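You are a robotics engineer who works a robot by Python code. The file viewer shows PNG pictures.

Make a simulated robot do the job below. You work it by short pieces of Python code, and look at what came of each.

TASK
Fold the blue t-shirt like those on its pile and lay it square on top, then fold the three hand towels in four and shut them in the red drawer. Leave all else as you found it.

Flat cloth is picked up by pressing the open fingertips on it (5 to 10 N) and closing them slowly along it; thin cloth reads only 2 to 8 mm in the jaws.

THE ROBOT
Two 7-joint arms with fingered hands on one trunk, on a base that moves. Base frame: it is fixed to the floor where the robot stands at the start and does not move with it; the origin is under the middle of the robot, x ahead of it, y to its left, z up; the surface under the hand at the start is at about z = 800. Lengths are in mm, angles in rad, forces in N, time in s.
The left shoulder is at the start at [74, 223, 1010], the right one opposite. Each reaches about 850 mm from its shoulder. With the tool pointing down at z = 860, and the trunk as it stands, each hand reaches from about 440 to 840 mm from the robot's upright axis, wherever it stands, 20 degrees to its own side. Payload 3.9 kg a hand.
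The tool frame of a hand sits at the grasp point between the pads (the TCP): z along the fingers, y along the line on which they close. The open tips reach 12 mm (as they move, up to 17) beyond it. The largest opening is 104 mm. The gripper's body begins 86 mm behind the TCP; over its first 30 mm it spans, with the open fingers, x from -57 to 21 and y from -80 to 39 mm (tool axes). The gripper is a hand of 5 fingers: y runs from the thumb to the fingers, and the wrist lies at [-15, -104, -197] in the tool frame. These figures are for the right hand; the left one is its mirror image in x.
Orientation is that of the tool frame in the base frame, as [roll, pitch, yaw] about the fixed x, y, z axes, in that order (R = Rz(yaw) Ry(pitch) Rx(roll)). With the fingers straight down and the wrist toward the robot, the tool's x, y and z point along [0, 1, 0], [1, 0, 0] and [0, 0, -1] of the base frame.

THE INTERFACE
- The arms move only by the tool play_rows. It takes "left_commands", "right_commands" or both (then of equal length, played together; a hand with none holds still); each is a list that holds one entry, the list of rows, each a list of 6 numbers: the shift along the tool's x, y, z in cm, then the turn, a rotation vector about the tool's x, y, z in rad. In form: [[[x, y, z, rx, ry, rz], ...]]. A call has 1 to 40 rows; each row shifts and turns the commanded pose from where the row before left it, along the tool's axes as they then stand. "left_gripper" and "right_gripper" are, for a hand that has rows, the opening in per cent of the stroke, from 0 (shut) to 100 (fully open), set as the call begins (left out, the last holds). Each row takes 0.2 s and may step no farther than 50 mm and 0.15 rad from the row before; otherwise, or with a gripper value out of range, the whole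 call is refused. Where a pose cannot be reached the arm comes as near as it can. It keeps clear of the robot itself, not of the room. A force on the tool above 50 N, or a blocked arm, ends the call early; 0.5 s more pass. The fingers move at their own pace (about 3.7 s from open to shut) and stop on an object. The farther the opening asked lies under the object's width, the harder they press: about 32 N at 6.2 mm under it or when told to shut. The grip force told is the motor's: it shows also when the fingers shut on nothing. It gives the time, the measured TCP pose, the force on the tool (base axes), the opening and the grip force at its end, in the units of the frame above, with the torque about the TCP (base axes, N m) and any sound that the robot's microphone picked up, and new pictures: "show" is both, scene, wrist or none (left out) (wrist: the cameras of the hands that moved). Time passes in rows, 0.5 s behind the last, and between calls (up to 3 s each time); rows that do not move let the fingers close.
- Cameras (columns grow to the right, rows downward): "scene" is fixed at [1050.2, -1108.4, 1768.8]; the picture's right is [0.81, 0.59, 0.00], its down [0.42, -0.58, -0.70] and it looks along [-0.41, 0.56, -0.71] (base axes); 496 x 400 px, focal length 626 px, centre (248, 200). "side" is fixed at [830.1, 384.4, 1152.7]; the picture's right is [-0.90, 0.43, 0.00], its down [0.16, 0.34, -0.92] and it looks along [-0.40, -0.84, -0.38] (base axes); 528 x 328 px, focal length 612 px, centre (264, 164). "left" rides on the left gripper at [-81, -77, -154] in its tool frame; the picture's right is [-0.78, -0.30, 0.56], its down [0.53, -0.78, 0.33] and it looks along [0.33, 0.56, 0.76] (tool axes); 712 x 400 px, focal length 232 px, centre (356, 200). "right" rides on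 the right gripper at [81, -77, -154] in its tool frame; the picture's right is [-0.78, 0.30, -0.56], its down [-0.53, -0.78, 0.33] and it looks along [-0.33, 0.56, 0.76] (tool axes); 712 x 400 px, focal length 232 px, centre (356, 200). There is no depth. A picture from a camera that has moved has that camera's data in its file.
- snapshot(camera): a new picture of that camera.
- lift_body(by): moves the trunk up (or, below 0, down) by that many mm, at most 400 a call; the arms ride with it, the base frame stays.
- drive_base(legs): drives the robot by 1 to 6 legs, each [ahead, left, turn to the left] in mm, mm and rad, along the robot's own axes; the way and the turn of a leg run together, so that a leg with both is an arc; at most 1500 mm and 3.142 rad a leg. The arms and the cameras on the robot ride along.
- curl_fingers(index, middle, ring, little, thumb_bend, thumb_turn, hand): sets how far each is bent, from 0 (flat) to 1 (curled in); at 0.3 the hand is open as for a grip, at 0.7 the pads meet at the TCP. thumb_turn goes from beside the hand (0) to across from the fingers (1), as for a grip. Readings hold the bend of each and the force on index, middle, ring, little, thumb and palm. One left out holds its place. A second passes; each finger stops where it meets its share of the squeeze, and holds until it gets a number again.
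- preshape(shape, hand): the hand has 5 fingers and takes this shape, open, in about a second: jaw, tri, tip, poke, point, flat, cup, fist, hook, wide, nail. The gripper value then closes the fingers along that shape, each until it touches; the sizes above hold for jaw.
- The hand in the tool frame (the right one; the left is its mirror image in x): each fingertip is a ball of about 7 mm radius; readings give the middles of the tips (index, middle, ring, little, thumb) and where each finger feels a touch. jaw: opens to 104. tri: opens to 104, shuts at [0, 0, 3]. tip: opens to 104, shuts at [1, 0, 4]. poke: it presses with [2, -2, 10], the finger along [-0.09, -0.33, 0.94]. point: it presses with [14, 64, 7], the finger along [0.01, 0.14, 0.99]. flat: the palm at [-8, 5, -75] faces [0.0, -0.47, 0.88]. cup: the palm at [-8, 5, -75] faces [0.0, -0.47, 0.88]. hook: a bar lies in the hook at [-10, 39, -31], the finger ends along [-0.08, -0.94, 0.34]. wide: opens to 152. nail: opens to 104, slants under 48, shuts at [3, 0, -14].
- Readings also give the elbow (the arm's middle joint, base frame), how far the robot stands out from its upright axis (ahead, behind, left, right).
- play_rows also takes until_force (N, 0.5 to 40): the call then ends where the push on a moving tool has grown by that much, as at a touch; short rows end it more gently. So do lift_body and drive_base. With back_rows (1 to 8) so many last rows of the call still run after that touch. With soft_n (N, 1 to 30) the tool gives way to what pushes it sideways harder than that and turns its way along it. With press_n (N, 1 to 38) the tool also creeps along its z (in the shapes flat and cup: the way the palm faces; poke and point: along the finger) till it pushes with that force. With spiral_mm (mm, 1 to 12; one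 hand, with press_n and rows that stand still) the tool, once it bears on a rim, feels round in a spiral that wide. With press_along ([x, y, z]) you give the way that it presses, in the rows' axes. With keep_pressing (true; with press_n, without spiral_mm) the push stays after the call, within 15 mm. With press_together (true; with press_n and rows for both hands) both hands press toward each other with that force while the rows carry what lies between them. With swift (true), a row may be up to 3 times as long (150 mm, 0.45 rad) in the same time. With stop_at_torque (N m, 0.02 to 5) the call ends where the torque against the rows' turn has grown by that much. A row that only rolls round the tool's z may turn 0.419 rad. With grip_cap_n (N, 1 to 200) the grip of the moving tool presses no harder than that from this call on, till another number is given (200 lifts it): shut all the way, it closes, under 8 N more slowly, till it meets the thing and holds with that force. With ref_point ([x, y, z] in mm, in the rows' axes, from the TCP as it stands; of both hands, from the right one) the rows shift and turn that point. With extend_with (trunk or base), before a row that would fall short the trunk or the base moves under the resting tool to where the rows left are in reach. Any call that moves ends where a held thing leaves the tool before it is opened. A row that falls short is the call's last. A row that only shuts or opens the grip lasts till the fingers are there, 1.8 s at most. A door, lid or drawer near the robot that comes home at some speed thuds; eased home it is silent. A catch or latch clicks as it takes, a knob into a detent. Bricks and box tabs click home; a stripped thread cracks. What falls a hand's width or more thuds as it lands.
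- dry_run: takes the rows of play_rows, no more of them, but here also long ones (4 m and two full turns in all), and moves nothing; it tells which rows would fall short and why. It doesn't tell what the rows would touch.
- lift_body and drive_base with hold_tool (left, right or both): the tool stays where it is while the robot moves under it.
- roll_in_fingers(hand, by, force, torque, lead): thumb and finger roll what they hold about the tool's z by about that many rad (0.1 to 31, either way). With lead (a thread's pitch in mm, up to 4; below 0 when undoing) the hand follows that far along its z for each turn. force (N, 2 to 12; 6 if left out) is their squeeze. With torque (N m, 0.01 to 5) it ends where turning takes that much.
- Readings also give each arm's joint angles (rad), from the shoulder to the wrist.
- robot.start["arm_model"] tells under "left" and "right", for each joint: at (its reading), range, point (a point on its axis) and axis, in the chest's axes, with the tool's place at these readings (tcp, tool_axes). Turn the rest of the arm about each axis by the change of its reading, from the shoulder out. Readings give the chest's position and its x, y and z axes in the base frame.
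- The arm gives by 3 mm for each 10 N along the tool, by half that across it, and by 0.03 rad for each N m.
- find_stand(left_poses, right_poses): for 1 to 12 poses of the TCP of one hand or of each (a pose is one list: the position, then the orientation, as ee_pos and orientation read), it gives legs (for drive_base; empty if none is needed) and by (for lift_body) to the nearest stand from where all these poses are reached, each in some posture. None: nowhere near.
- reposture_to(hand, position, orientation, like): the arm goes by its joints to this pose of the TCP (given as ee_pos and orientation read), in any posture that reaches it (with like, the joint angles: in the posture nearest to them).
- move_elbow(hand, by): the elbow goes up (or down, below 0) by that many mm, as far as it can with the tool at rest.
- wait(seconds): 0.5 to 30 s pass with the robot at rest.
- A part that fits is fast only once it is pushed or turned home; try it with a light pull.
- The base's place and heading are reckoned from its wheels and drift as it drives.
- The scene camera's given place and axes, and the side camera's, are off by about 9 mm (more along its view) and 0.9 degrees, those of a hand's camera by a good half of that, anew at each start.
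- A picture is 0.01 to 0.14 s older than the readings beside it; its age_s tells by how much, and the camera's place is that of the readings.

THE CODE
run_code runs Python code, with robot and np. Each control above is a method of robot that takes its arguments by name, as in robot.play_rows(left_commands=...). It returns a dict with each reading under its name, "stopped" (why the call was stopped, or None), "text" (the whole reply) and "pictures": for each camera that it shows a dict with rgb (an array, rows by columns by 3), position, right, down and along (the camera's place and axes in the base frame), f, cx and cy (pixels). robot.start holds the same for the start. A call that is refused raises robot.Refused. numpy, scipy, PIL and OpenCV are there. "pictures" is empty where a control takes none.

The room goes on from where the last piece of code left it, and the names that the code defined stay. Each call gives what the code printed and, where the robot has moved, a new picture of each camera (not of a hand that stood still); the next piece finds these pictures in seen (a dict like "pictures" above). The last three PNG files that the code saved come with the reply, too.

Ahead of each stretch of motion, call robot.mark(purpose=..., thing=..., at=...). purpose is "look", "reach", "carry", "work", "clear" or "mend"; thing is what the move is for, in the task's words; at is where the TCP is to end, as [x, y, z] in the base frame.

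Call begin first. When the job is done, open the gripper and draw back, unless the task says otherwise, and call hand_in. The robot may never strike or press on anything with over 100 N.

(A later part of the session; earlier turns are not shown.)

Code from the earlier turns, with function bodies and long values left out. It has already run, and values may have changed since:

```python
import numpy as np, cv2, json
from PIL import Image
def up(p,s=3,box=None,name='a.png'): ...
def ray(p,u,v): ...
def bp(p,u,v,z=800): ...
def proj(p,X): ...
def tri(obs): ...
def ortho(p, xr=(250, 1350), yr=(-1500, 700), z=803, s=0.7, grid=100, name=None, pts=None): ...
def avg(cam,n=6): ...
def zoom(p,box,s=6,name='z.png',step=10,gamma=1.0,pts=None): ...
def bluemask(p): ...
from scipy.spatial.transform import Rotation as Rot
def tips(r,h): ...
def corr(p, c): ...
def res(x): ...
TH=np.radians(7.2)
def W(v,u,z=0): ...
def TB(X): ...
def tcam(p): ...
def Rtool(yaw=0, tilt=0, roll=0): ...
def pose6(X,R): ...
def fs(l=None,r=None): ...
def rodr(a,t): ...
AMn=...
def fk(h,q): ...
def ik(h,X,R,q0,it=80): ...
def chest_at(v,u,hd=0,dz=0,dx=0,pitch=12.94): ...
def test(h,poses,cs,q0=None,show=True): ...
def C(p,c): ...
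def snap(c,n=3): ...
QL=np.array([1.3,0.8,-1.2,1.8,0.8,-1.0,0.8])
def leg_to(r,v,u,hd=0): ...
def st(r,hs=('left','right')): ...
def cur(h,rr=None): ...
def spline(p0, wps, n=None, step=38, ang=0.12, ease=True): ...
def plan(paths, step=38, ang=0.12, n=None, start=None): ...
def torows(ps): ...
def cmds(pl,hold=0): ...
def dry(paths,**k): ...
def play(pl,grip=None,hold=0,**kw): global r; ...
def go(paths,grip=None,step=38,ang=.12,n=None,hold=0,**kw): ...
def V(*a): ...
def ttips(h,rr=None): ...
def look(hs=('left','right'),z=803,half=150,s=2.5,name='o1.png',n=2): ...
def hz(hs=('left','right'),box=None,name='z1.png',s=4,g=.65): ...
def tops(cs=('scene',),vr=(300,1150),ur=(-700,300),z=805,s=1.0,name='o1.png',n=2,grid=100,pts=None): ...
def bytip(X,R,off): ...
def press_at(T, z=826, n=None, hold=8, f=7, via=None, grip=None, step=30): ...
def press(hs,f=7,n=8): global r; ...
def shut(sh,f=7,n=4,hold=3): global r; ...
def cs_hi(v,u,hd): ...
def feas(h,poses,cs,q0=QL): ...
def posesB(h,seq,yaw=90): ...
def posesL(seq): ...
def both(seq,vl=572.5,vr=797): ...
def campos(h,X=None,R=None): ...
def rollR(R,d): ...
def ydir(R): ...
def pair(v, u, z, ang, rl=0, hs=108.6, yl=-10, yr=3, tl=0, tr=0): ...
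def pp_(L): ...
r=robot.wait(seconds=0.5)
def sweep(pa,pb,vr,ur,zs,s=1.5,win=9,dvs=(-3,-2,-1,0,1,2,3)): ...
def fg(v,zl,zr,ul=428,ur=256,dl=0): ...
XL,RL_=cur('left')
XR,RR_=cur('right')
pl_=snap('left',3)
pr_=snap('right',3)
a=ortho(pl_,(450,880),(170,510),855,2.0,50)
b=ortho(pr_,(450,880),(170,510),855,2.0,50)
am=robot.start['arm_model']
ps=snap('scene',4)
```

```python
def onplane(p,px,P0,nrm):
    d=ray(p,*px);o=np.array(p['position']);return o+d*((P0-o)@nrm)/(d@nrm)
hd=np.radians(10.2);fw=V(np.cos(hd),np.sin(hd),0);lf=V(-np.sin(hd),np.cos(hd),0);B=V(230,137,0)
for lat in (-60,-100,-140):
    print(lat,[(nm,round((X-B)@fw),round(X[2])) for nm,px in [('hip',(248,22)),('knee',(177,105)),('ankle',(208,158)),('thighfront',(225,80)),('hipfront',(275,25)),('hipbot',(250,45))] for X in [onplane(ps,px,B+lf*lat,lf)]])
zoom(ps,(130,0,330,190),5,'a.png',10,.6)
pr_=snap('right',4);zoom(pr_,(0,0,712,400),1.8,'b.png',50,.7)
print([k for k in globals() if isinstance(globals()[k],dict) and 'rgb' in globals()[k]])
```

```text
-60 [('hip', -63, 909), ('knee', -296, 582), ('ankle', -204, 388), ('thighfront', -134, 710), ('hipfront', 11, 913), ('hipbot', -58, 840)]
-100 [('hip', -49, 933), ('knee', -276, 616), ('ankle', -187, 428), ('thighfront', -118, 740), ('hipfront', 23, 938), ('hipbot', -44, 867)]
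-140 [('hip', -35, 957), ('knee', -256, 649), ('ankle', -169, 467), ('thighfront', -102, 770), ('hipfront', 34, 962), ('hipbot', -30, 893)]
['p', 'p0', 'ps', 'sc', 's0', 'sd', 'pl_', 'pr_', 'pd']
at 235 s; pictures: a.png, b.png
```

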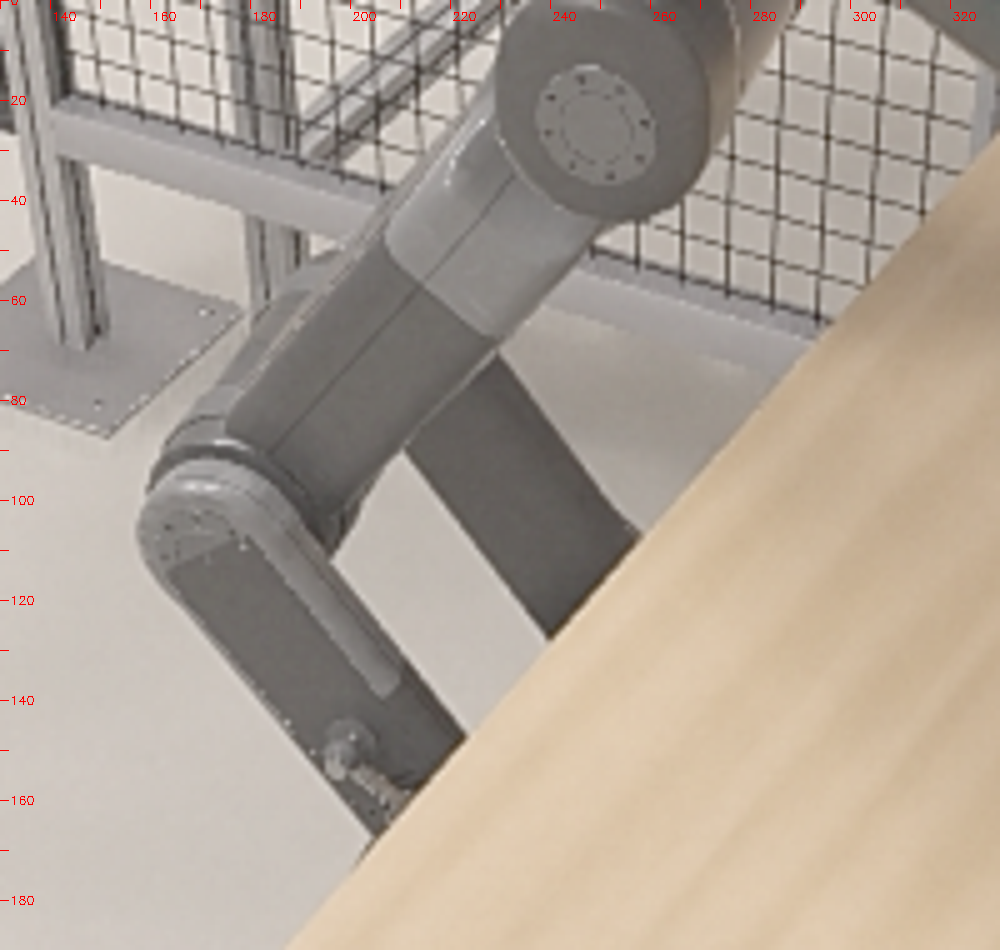

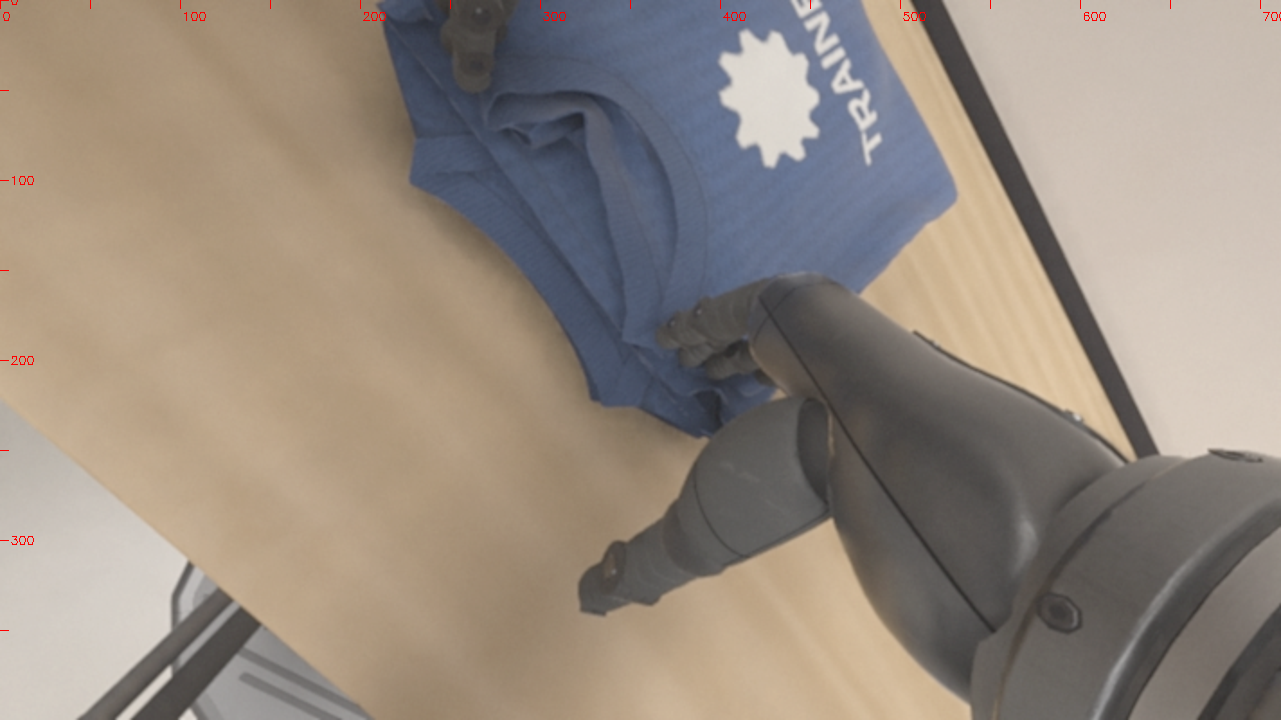

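```python
def spine_poses(h,v,uc,dirn=1,yaw=None):
    y=yaw if yaw is not None else (-90 if h=='left' else 90)
    # lay-down toward dirn*u : fingertips point to the trailing side (-dirn*u)
    s=np.sign(np.sin(np.radians(y)))*dirn   # +1: fingers lead
    return [((v,uc,900),Rtool(y,0,0)),((v,uc,815),Rtool(y,0,0)),((v,uc-dirn*30,1000),Rtool(y,0,0)),((v,uc+dirn*60,900),Rtool(y,0,s*20)),((v,uc+dirn*145,825),Rtool(y,0,s*35))]
qL=np.array(r['left_joint angles']);qR=np.array(r['right_joint angles'])
for nm,csf in (('hi',cs_hi),('lo',chest_at)):
  for near in ('left','right'):
    far='right' if near=='left' else 'left'
    for (bv,bu,hd) in [(50,-720,0),(120,-720,0),(180,-720,0),(120,-550,-25),(200,-500,-35),(120,-900,25)]:
        out=[]
        for h,v in ((near,385),(far,695)):
            w,qs,el=feas(h,spine_poses(h,v,-775),csf(bv,bu,hd),qL if h=='left' else qR)
            out.append((h,round(w),int(el[:,2].min())))
        print(nm,'near',near,(bv,bu,hd),out)
```

```text
hi near left (50, -720, 0) [('left', 0, 1045), ('right', 150, 1109)]
hi near left (120, -720, 0) [('left', 0, 1064), ('right', 117, 1105)]
hi near left (180, -720, 0) [('left', 0, 1059), ('right', 19, 1108)]
hi near left (120, -550, -25) [('left', 0, 1031), ('right', 226, 1114)]
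hi near left (200, -500, -35) [('left', 0, 1014), ('right', 76, 1122)]
hi near left (120, -900, 25) [('left', 0, 1059), ('right', 97, 1112)]
hi near right (50, -720, 0) [('right', 0, 1163), ('left', 92, 1070)]
hi near right (120, -720, 0) [('right', 0, 1160), ('left', 30, 1079)]
hi near right (180, -720, 0) [('right', 36, 1140), ('left', 0, 1034)]
hi near right (120, -550, -25) [('right', 0, 1146), ('left', 0, 1021)]
hi near right (200, -500, -35) [('right', 0, 1151), ('left', 0, 1020)]
hi near right (120, -900, 25) [('right', 0, 1104), ('left', 157, 1104)]
lo near left (50, -720, 0) [('left', 0, 908), ('right', 126, 967)]
lo near left (120, -720, 0) [('left', 30, 895), ('right', 0, 950)]
lo near left (180, -720, 0) [('left', 93, 715), ('right', 0, 944)]
lo near left (120, -550, -25) [('left', 103, 845), ('right', 225, 991)]
lo near left (200, -500, -35) [('left', 165, 768), ('right', 13, 971)]
lo near left (120, -900, 25) [('left', 0, 893), ('right', 5, 952)]
lo near right (50, -720, 0) [('right', 0, 943), ('left', 18, 906)]
lo near right (120, -720, 0) [('right', 31, 874), ('left', 0, 876)]
lo near right (180, -720, 0) [('right', 95, 762), ('left', 0, 868)]
lo near right (120, -550, -25) [('right', 0, 950), ('left', 0, 896)]
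lo near right (200, -500, -35) [('right', 0, 955), ('left', 0, 956)]
lo near right (120, -900, 25) [('right', 21, 880), ('left', 37, 971)]
at 235 s; pictures: none, as the robot has not moved
```

```python
def base_now(rr=None):
    rr=rr or r
    b=rr['robot x, y, heading'];return (*TB(b[:2])[:2],np.degrees(b[2]-TH))
def carry_pose(X,R,frm,to):
    # pose (X,R) held at stand frm -> the same arm pose at stand to
    a=np.radians(to[2]-frm[2]);Rz=Rot.from_euler('z',a).as_matrix()
    return Rz@(np.array(X,float)-V(frm[0],frm[1],0))+V(to[0],to[1],0),Rz@R
SW=(170,-520,-30)
for S_ in [SW,(150,-540,-28),(170,-480,-35)]:
    for h,v in (('right',385),('left',695)):
        w,qs,el=feas(h,spine_poses(h,v,-775),cs_hi(*S_),qL if h=='left' else qR)
        print(S_,h,round(w),qs.round(2).tolist()[1::3],el.round().tolist()[1::3])
print(AMn['left']['rg'].round(2).tolist())
B=base_now()
tl=carry_pose((695,-770,960),Rtool(-90),SW,B);tr=carry_pose((385,-780,960),Rtool(90),SW,B)
print(tl[0].round(),tr[0].round())
XL,RL_=cur('left');XR,RR_=cur('right')
P={'left':[(XL+V(0,0,35),RL_),(V(560,420,965),Rtool(-28,0,8)),tl],'right':[(XR+V(0,0,35),RR_),(V(500,190,955),Rtool(55,0,8)),tr]}
q=dry(P,step=42,ang=.13)
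```

```text
(170, -520, -30) right 0 [[1.31, 0.76, -1.92, 1.8, 1.95, -0.83, -1.36], [1.53, -0.02, -2.14, 1.93, 1.3, -1.03, -0.06]] [[172.0, -1022.0, 1153.0], [365.0, -862.0, 1199.0]]
(170, -520, -30) left 0 [[1.16, 0.31, -1.5, 0.97, 1.61, -0.72, -0.56], [0.54, 0.76, -0.85, 1.33, 2.33, -0.64, -1.6]] [[587.0, -407.0, 1098.0], [520.0, -214.0, 1018.0]]
(150, -540, -28) right 0 [[1.31, 0.72, -1.91, 1.79, 1.93, -0.8, -1.29], [1.54, -0.07, -2.14, 1.85, 1.36, -1.01, -0.07]] [[181.0, -1037.0, 1150.0], [364.0, -860.0, 1203.0]]
(150, -540, -28) left 0 [[1.16, 0.29, -1.47, 0.88, 1.68, -0.76, -0.69], [0.59, 0.73, -0.86, 1.22, 2.35, -0.74, -1.64]] [[561.0, -421.0, 1097.0], [498.0, -236.0, 1020.0]]
(170, -480, -35) right 0 [[1.27, 0.71, -1.82, 1.65, 2.0, -0.98, -1.51], [1.5, 0.05, -2.11, 1.92, 1.3, -1.06, -0.23]] [[143.0, -974.0, 1142.0], [321.0, -857.0, 1191.0]]
(170, -480, -35) left 0 [[1.17, 0.32, -1.48, 0.92, 1.59, -0.71, -0.51], [0.5, 0.78, -0.81, 1.36, 2.3, -0.56, -1.56]] [[596.0, -403.0, 1099.0], [539.0, -197.0, 1016.0]]
[[-1.15, 2.97], [-0.4, 2.57], [-2.57, 2.57], [0.03, 2.51], [-2.86, 2.86], [-2.01, 2.01], [-3.0, 3.0]]
[793. 285. 960.] [562.  77. 960.]
18 rows: every row is in reach
left fingertips at the last pose, as now bent (base frame): [[789.0, 339.0, 957.0], [802.0, 350.0, 956.0], [814.0, 362.0, 959.0], [822.0, 375.0, 978.0], [707.0, 422.0, 958.0]]
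right fingertips at the last pose, as now bent (base frame): [[501.0, 183.0, 957.0], [513.0, 196.0, 956.0], [522.0, 208.0, 960.0], [535.0, 219.0, 980.0], [593.0, 107.0, 958.0]]
at 238 s; pictures: scene, side
```

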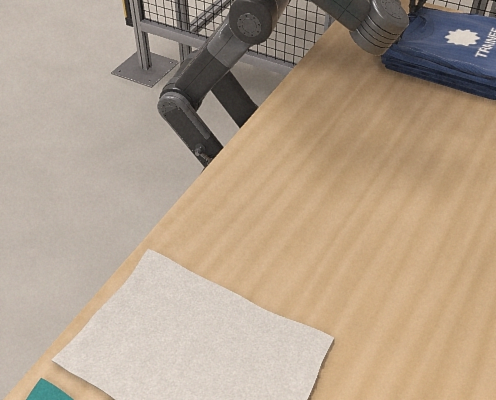

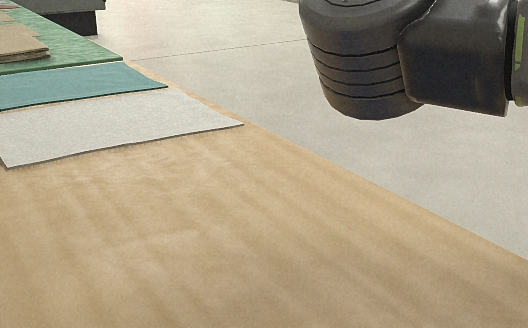

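```python
robot.mark(purpose='clear',thing='blue t-shirt',at=W(*tl[0]).round().tolist())
go(P,grip=36,step=42,ang=.13)
pl_=snap('left',3);pr_=snap('right',3)
Image.fromarray(np.vstack([zoom(pl_,(0,0,712,400),1.6,None,50,.7),zoom(pr_,(0,0,712,400),1.6,None,50,.7)])).save('a.png')
a=ortho(pl_,(430,900),(150,530),860,1.8,50);b=ortho(pr_,(430,900),(150,530),860,1.8,50)
Image.fromarray((255*(np.hstack([a,b])/255.)**.7).astype('uint8')).save('c.png')
```

```text
t 243.6 stopped None base [230. 137.] 10.2 chest [ 202.  133. 1224.]
  left tcp [793.  284.8 959.6] F [ 0.3 -0.2  0.2] w 38.9 g 0.1 ff [0.1, 0.0, 0.0, 0.0, 0.0, 0.1] q [1.37, 0.43, -1.41, 1.22, 1.56, -0.96, -0.33] elb [ 475.  529. 1163.]
  right tcp [562.5  77.8 959.3] F [-0.9  0.3  0. ] w 38.6 g 0.1 ff [0.0, 0.0, 0.0, 0.0, 0.1, 0.1] q [1.31, 0.88, -1.45, 1.99, 1.94, -1.23, -1.1] elb [ 535. -276. 1164.]
  > left joints allow a turn about the tool's z of: [0.873, -2.618]
  > right joints allow a turn about the tool's z of: [1.571, -2.618]
at 244 s; pictures: scene, right, left, side, a.png, c.png
```

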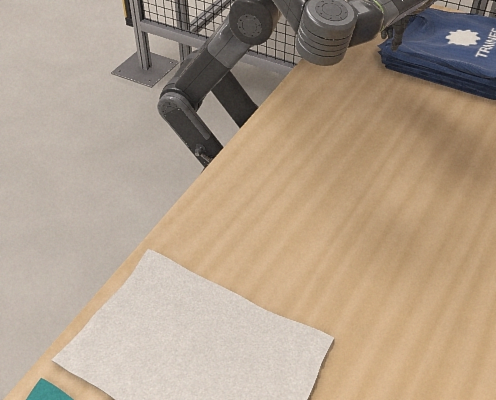

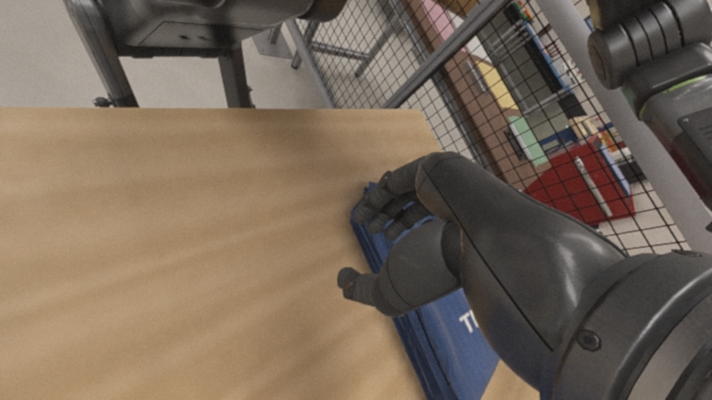

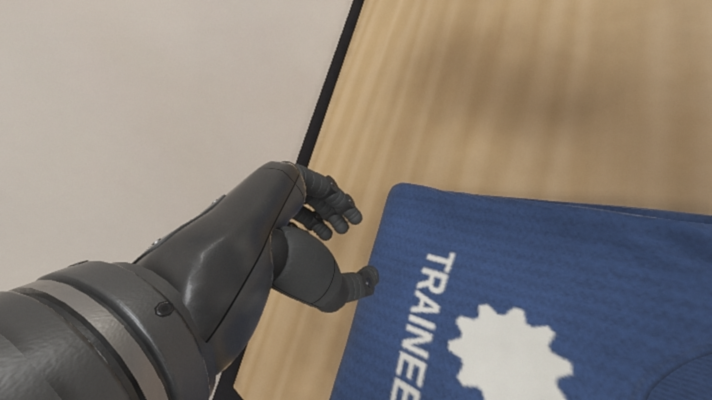

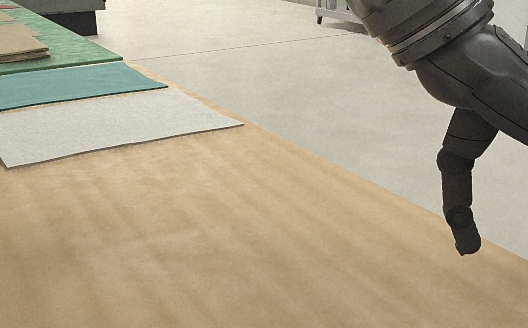

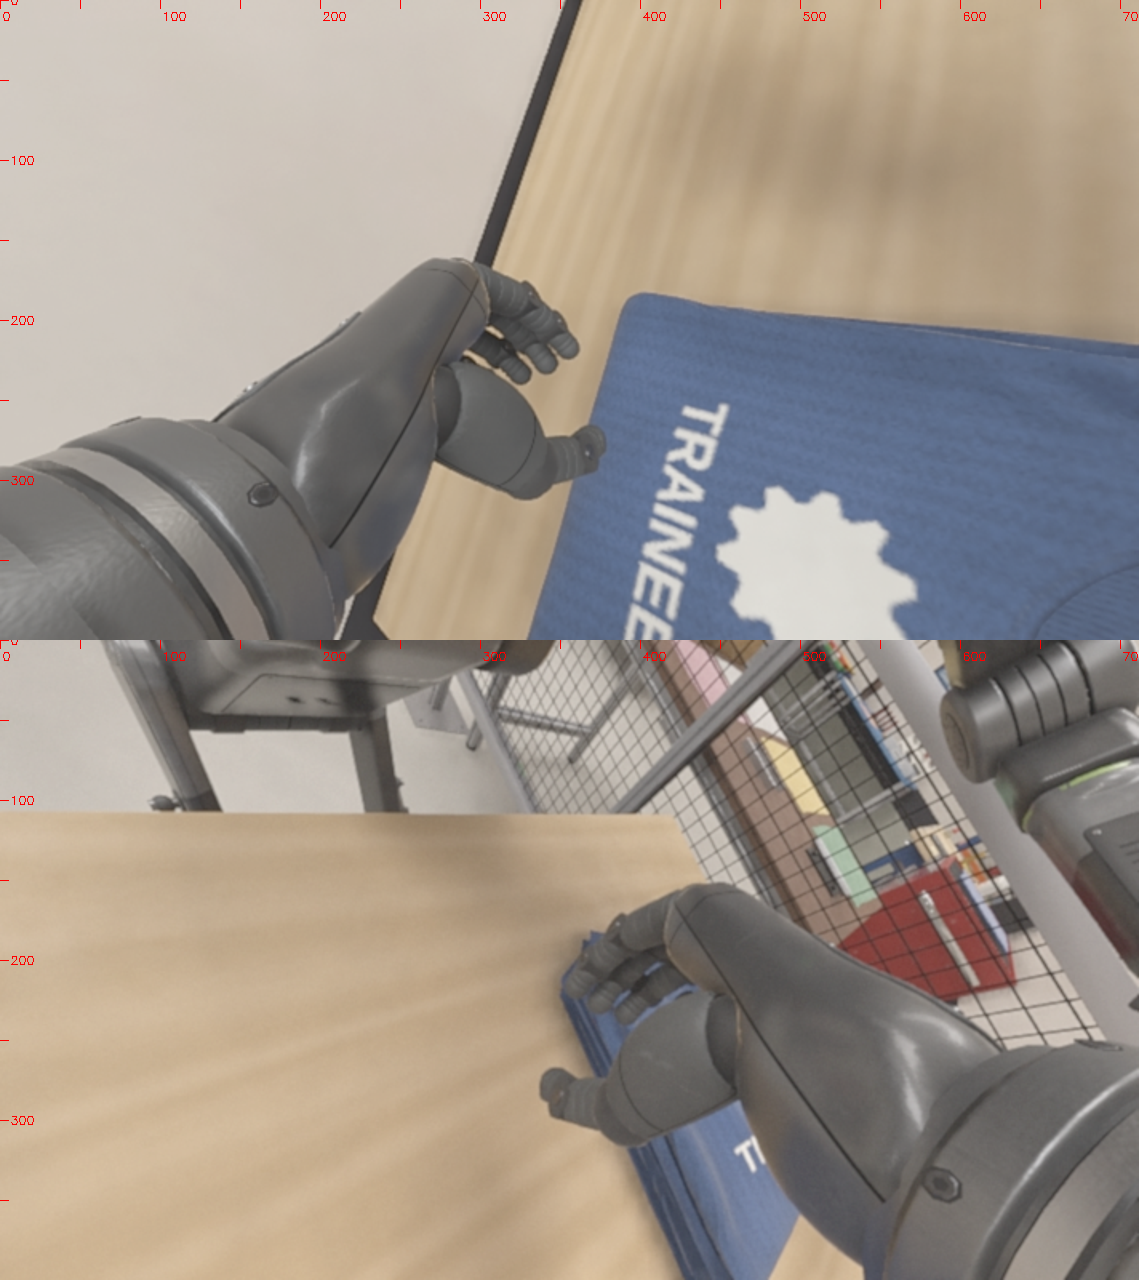

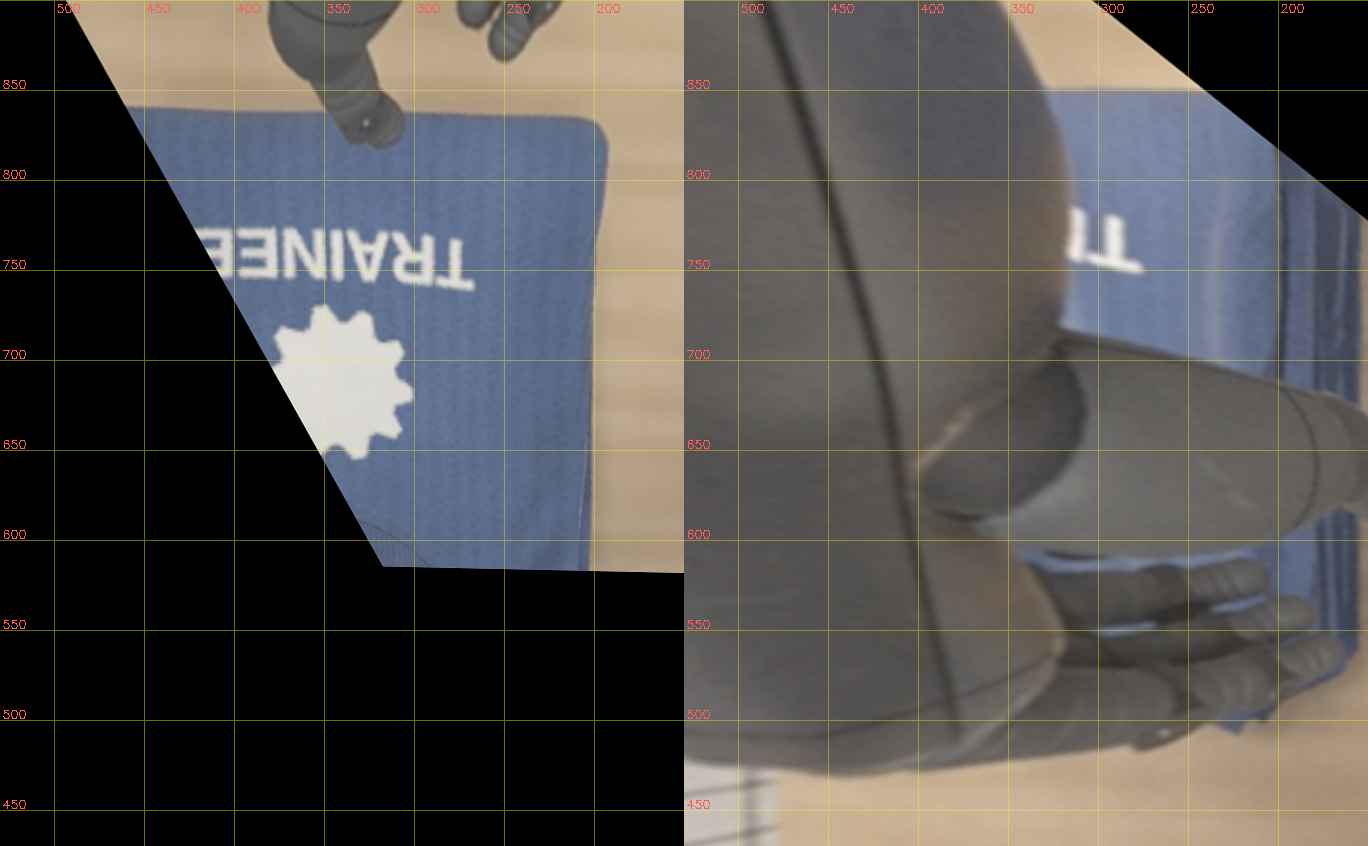

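```python
robot.mark(purpose='reach',thing='white hand towel',at=W(695,-770,960).round().tolist())
r=robot.drive_base(legs=[leg_to(r,*SW)]);st(r)
pl_=snap('left',4);pr_=snap('right',4);ps=snap('scene',4);pd=snap('side',4)
Image.fromarray(np.vstack([zoom(pl_,(0,0,712,400),1.6,None,50,.8),zoom(pr_,(0,0,712,400),1.6,None,50,.8)])).save('a.png')
zoom(ps,(360,0,496,120),8,'b.png',10,.6)
ims=[ortho(p,(280,1100),(-1300,-550),803,.75,100) for p in (pl_,pr_)]
Image.fromarray(np.hstack(ims)).save('c.png')
```

```text
t 247.5 stopped None base [ 166. -537.] -30.6 chest [ 143. -525. 1224.]
  left tcp [ 691.2 -793.7  959.9] F [-0.4 -0.3  0.1] w 38.9 g 0.1 ff [0.0, 0.0, 0.0, 0.1, 0.0, 0.0] q [1.37, 0.43, -1.41, 1.22, 1.56, -0.96, -0.33] elb [ 610. -401. 1162.]
  right tcp [ 381.  -800.3  959.6] F [-0.5  0.6 -0.2] w 38.6 g 0.1 ff [0.0, 0.0, 0.1, 0.0, 0.0, 0.0] q [1.31, 0.87, -1.45, 1.99, 1.94, -1.23, -1.1] elb [  130. -1050.  1165.]
at 248 s; pictures: scene, right, left, side, a.png, b.png, c.png
```

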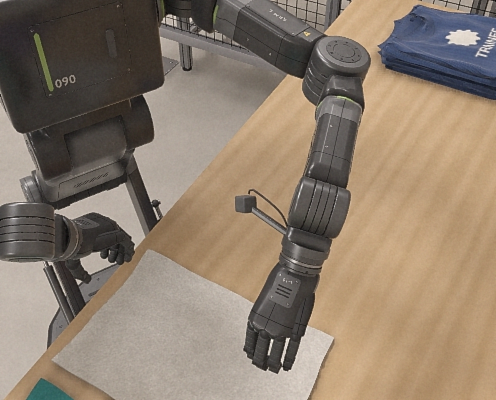

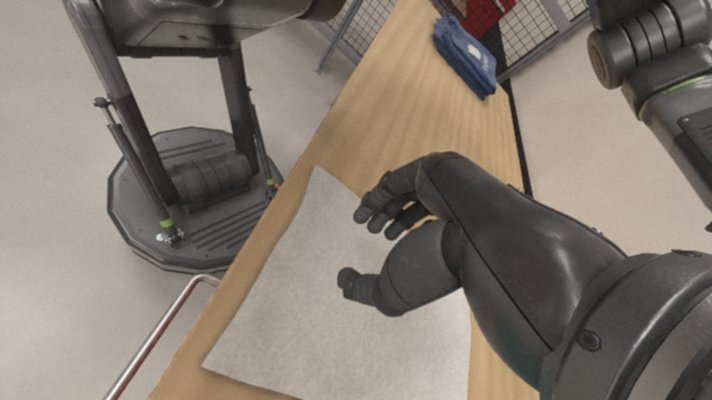

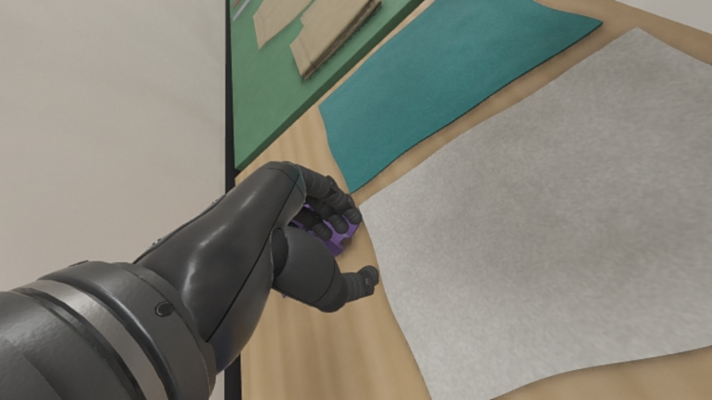

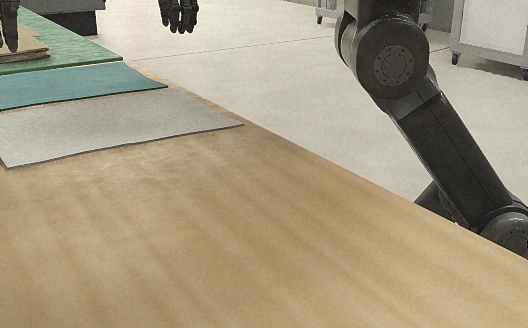

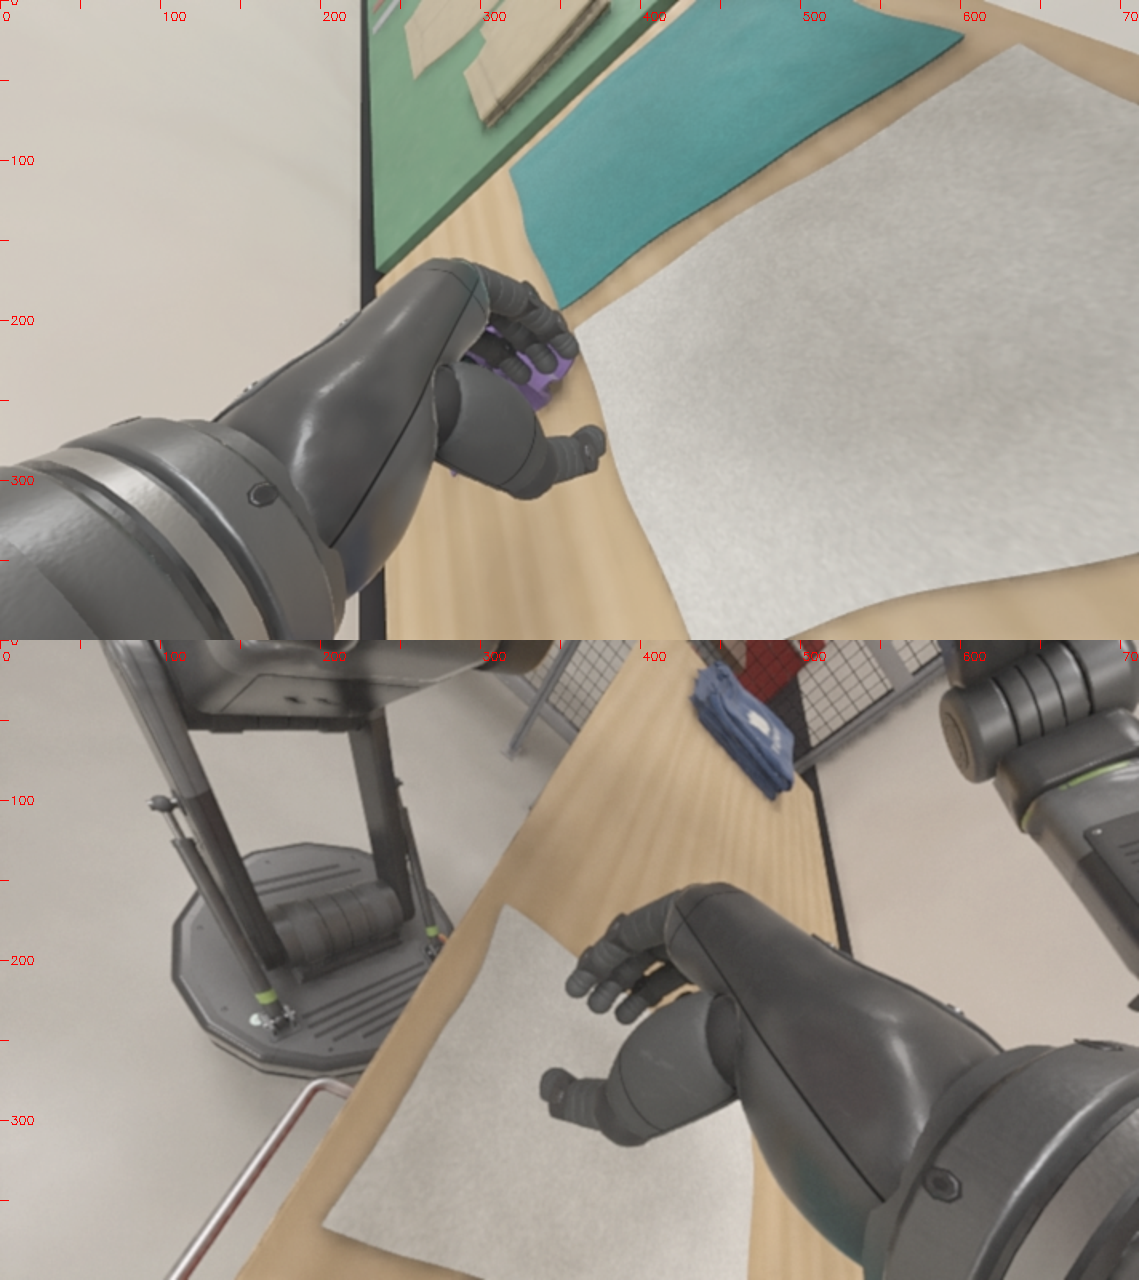

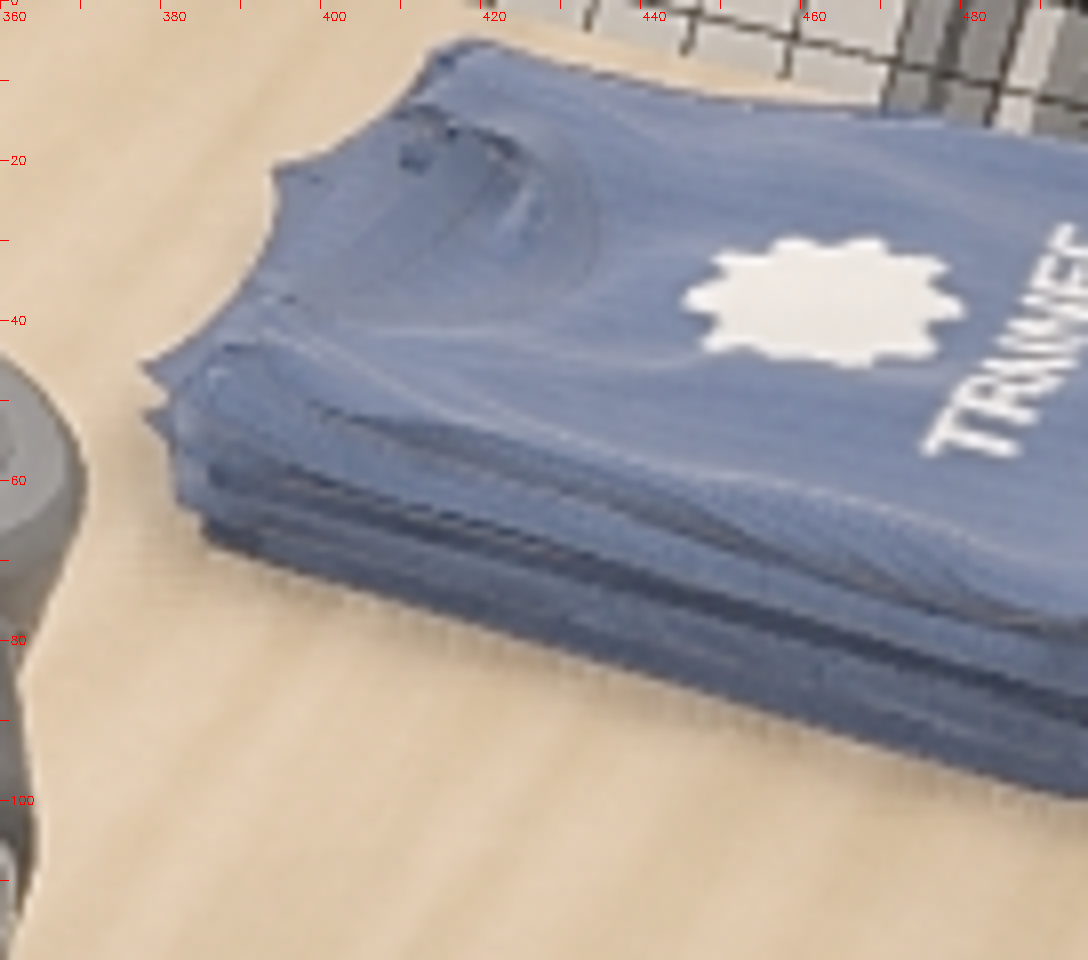

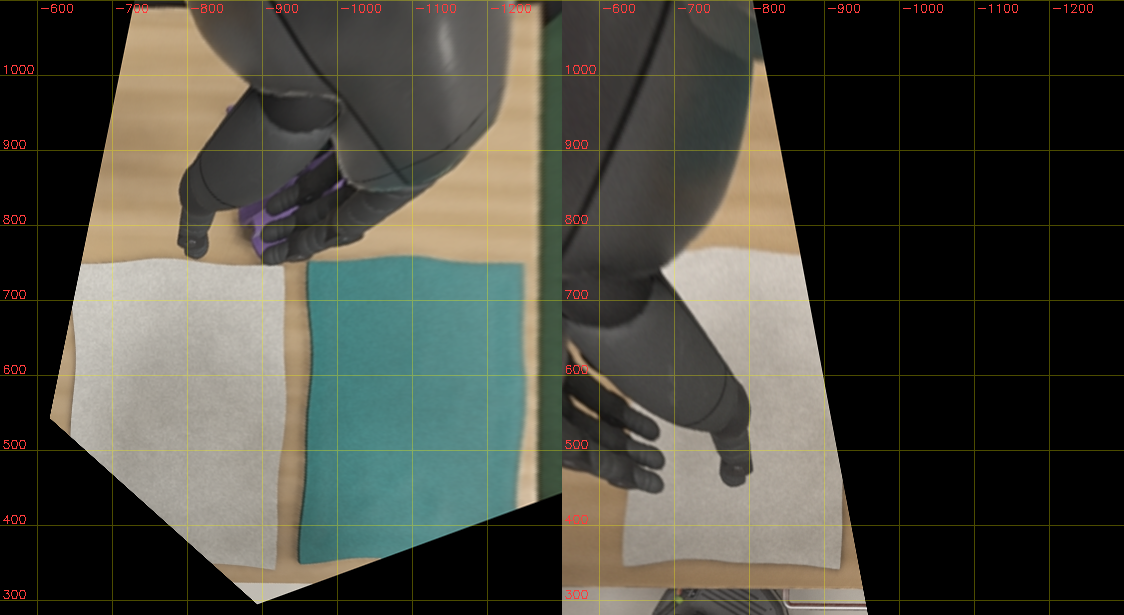

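```python
ims=[ortho(p,(300,800),(-980,-590),804,1.3,50) for p in (pl_,pr_,ps)]
Image.fromarray(np.hstack(ims)).save('c.png')
def edges_u(p,v,ur,z=804,test=None):
    im=ortho(p,(v-4,v+4),ur,z,2,0).astype(float).mean(0)
    sat=(im[:,0]-im[:,2])/(im.sum(1)+1)
    m=test(im) if test else (sat<.07)&(im.sum(1)>330)
    us=ur[1]-(np.arange(len(m))+.5)/2;d=np.where(np.diff(m.astype(int))!=0)[0]
    return us[d].round().tolist()
for v in (350,385,450,540,620,695,735):
    print(v,[edges_u(p,v,(-945,-600)) for p in (pl_,pr_,ps)])
```

```text
350 [[-833.0, -917.0], [-633.0, -675.0, -800.0, -805.0, -805.0, -921.0], [-628.0, -912.0, -944.0, -944.0]]
385 [[-794.0, -919.0], [-633.0, -923.0], [-630.0, -913.0]]
450 [[-721.0, -919.0], [-686.0, -923.0], [-636.0, -914.0]]
540 [[-645.0, -929.0], [-671.0, -686.0, -800.0, -909.0], [-638.0, -881.0]]
620 [[-651.0, -928.0], [-765.0, -894.0], [-602.0, -604.0, -680.0, -682.0, -738.0, -837.0]]
695 [[-647.0, -929.0], [-713.0, -880.0], [-637.0, -690.0, -736.0, -796.0]]
735 [[-655.0, -928.0], [-683.0, -872.0], [-637.0, -774.0]]
at 248 s; pictures: c.png
```

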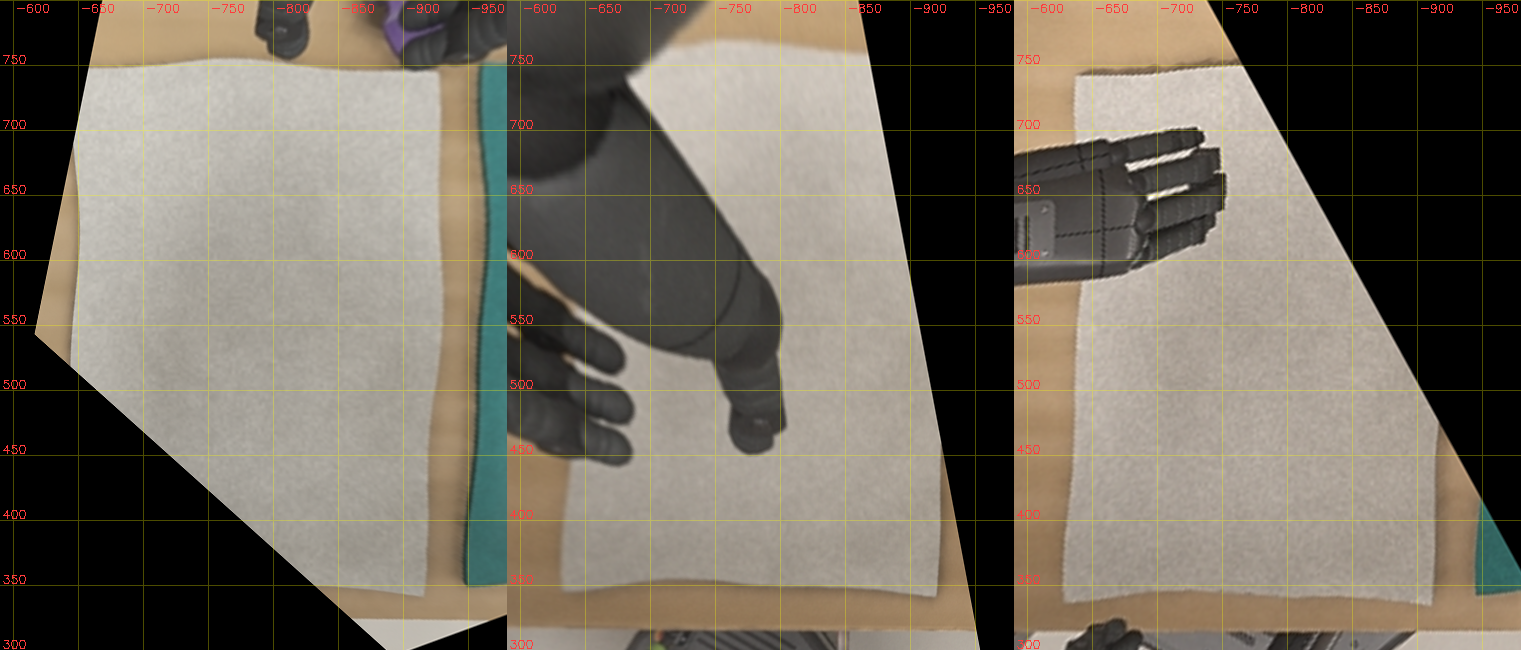

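```python
robot.mark(purpose='reach',thing='white hand towel',at=W(695,-787,813).round().tolist())
RLw=Rtool(-91.5);RRw=Rtool(88.5)
press_at({'left':(695,-787,RLw),'right':(392,-778.5,RRw)},z=819,step=32)
press(['left','right'],7,7)
print(ttips('left').round(),ttips('right').round())
robot.mark(purpose='work',thing='white hand towel',at=W(695,-787,813).round().tolist())
shut({'left':0,'right':0},7,n=4,hold=4)
print(ttips('left').round(),ttips('right').round())
```

```text
t 250.2 stopped None base [ 166. -536.] -30.6 chest [ 145. -522. 1223.]
  left tcp [ 695.  -786.6  818.4] F [ 0.1 -0.  -0.2] w 38.9 g 0.1 ff [0.1, 0.0, 0.0, 0.1, 0.0, 0.0] q [1.14, 0.34, -1.42, 0.99, 1.57, -0.77, -0.58] elb [ 584. -417. 1092.]
  right tcp [ 392.4 -778.5  819.4] F [-0.2  0.7 -0.3] w 38.6 g 0.1 ff [0.0, 0.0, 0.1, 0.1, 0.0, 0.0] q [1.08, 0.75, -1.57, 1.8, 1.74, -1.02, -1.22] elb [  150. -1025.  1100.]
  > left joints allow a turn about the tool's z of: [0.524, -2.269]
  > right joints allow a turn about the tool's z of: [2.618, -2.793]
t 252.1 stopped None base [ 166. -536.] -30.6 chest [ 144. -521. 1223.]
  left tcp [ 695.5 -787.3  813.5] F [0.4 1.5 8.4] w 34.5 g 0.1 ff [0.0, 0.0, 0.0, 0.1, 0.0, 0.1] q [1.13, 0.33, -1.41, 0.96, 1.58, -0.76, -0.62] elb [ 582. -420. 1088.]
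  right tcp [ 392.7 -777.6  814.4] F [-0.9 -0.4  7. ] w 35.2 g 0.0 ff [0.1, 0.0, 0.1, 0.0, 0.0, 0.0] q [1.06, 0.74, -1.57, 1.78, 1.74, -1.02, -1.23] elb [  151. -1023.  1097.]
  > left joints allow a turn about the tool's z of: [0.524, -2.269]
  > right joints allow a turn about the tool's z of: [3.142, -2.793]
[[ 689. -812.  810.]
 [ 706. -812.  810.]
 [ 722. -814.  813.]
 [ 737. -816.  825.]
 [ 696. -760.  811.]] [[ 387. -753.  810.]
 [ 404. -751.  810.]
 [ 420. -753.  813.]
 [ 436. -750.  826.]
 [ 392. -803.  811.]]
t 255.7 stopped None base [ 166. -536.] -30.6 chest [ 144. -521. 1223.]
  left tcp [ 695.  -787.3  814.1] F [-0.  -0.1  6.4] w 0.0 g 31.8 ff [0.0, 0.0, 0.0, 0.1, 0.0, 0.0] q [1.13, 0.33, -1.41, 0.96, 1.58, -0.77, -0.62] elb [ 582. -419. 1089.]
  right tcp [ 394.  -777.4  815.1] F [1.7 0.7 8.2] w 0.0 g 32.6 ff [0.0, 0.1, 0.0, 0.0, 0.1, 0.0] q [1.06, 0.74, -1.57, 1.78, 1.74, -1.02, -1.23] elb [  151. -1023.  1097.]
  > left joints allow a turn about the tool's z of: [0.524, -2.269]
  > right joints allow a turn about the tool's z of: [3.142, -2.793]
[[ 688. -792.  809.]
 [ 702. -793.  810.]
 [ 724. -787.  814.]
 [ 738. -790.  826.]
 [ 693. -778.  810.]] [[ 386. -773.  810.]
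 [ 400. -773.  810.]
 [ 421. -777.  815.]
 [ 437. -777.  827.]
 [ 393. -787.  811.]]
at 256 s; pictures: scene, right, left, side
```

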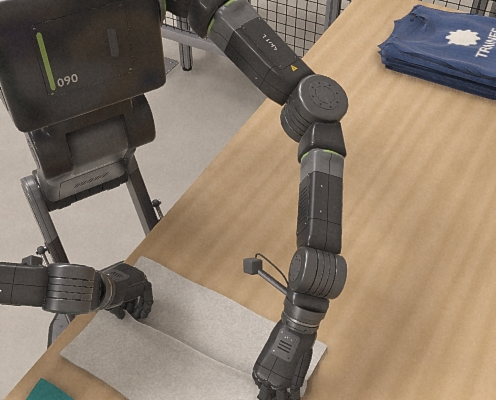

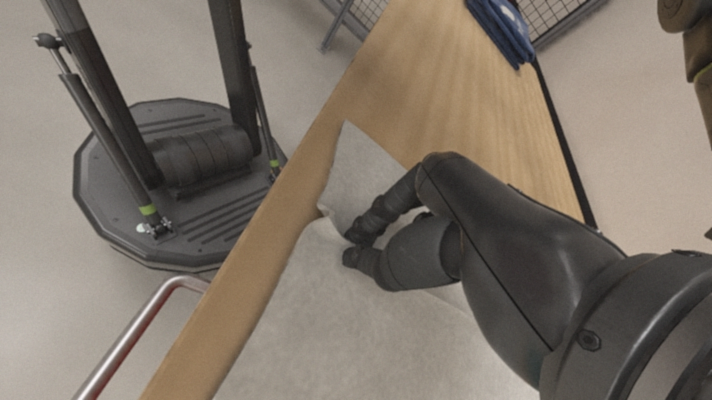

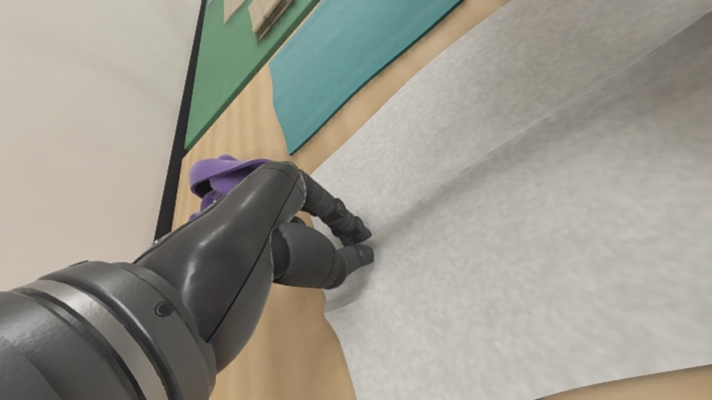

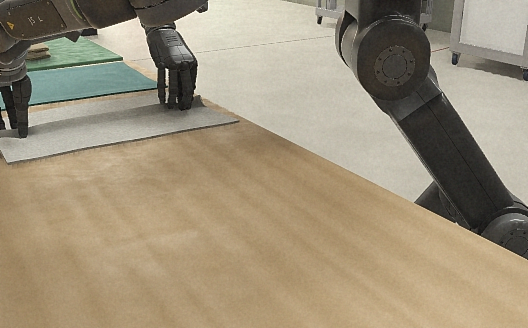

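```python
robot.mark(purpose='work',thing='white hand towel',at=W(697,-787,965).round().tolist())
go({'left':[(V(696,-789,880),RLw),(V(697,-795,968),RLw)],'right':[(V(392,-780,880),RRw),(V(391,-786,968),RRw)]},step=26)
ps=snap('scene',3);pd=snap('side',3)
zoom(ps,(20,200,360,400),3.4,'a.png',20,.9);zoom(pd,(0,0,300,200),3.8,'b.png',20,.9)
```

```text
t 257.8 stopped None base [ 166. -536.] -30.6 chest [ 145. -522. 1224.]
  left tcp [ 694.9 -794.5  963.8] F [-3.5 -0.1  0.1] w 0.0 g 32.4 ff [0.1, 0.0, 0.1, 0.0, 0.0, 0.0] q [1.37, 0.41, -1.38, 1.19, 1.57, -0.98, -0.36] elb [ 609. -405. 1162.]
  right tcp [ 390.5 -786.3  965.2] F [ 3.3  0.7 -0.9] w 0.0 g 32.6 ff [0.1, 0.0, 0.0, 0.0, 0.1, 0.0] q [1.3, 0.84, -1.42, 1.99, 1.92, -1.22, -1.03] elb [  142. -1046.  1162.]
  > left joints allow a turn about the tool's z of: [0.698, -2.618]
  > right joints allow a turn about the tool's z of: [1.745, -2.618]
at 260 s; pictures: scene, right, left, side, a.png, b.png
```

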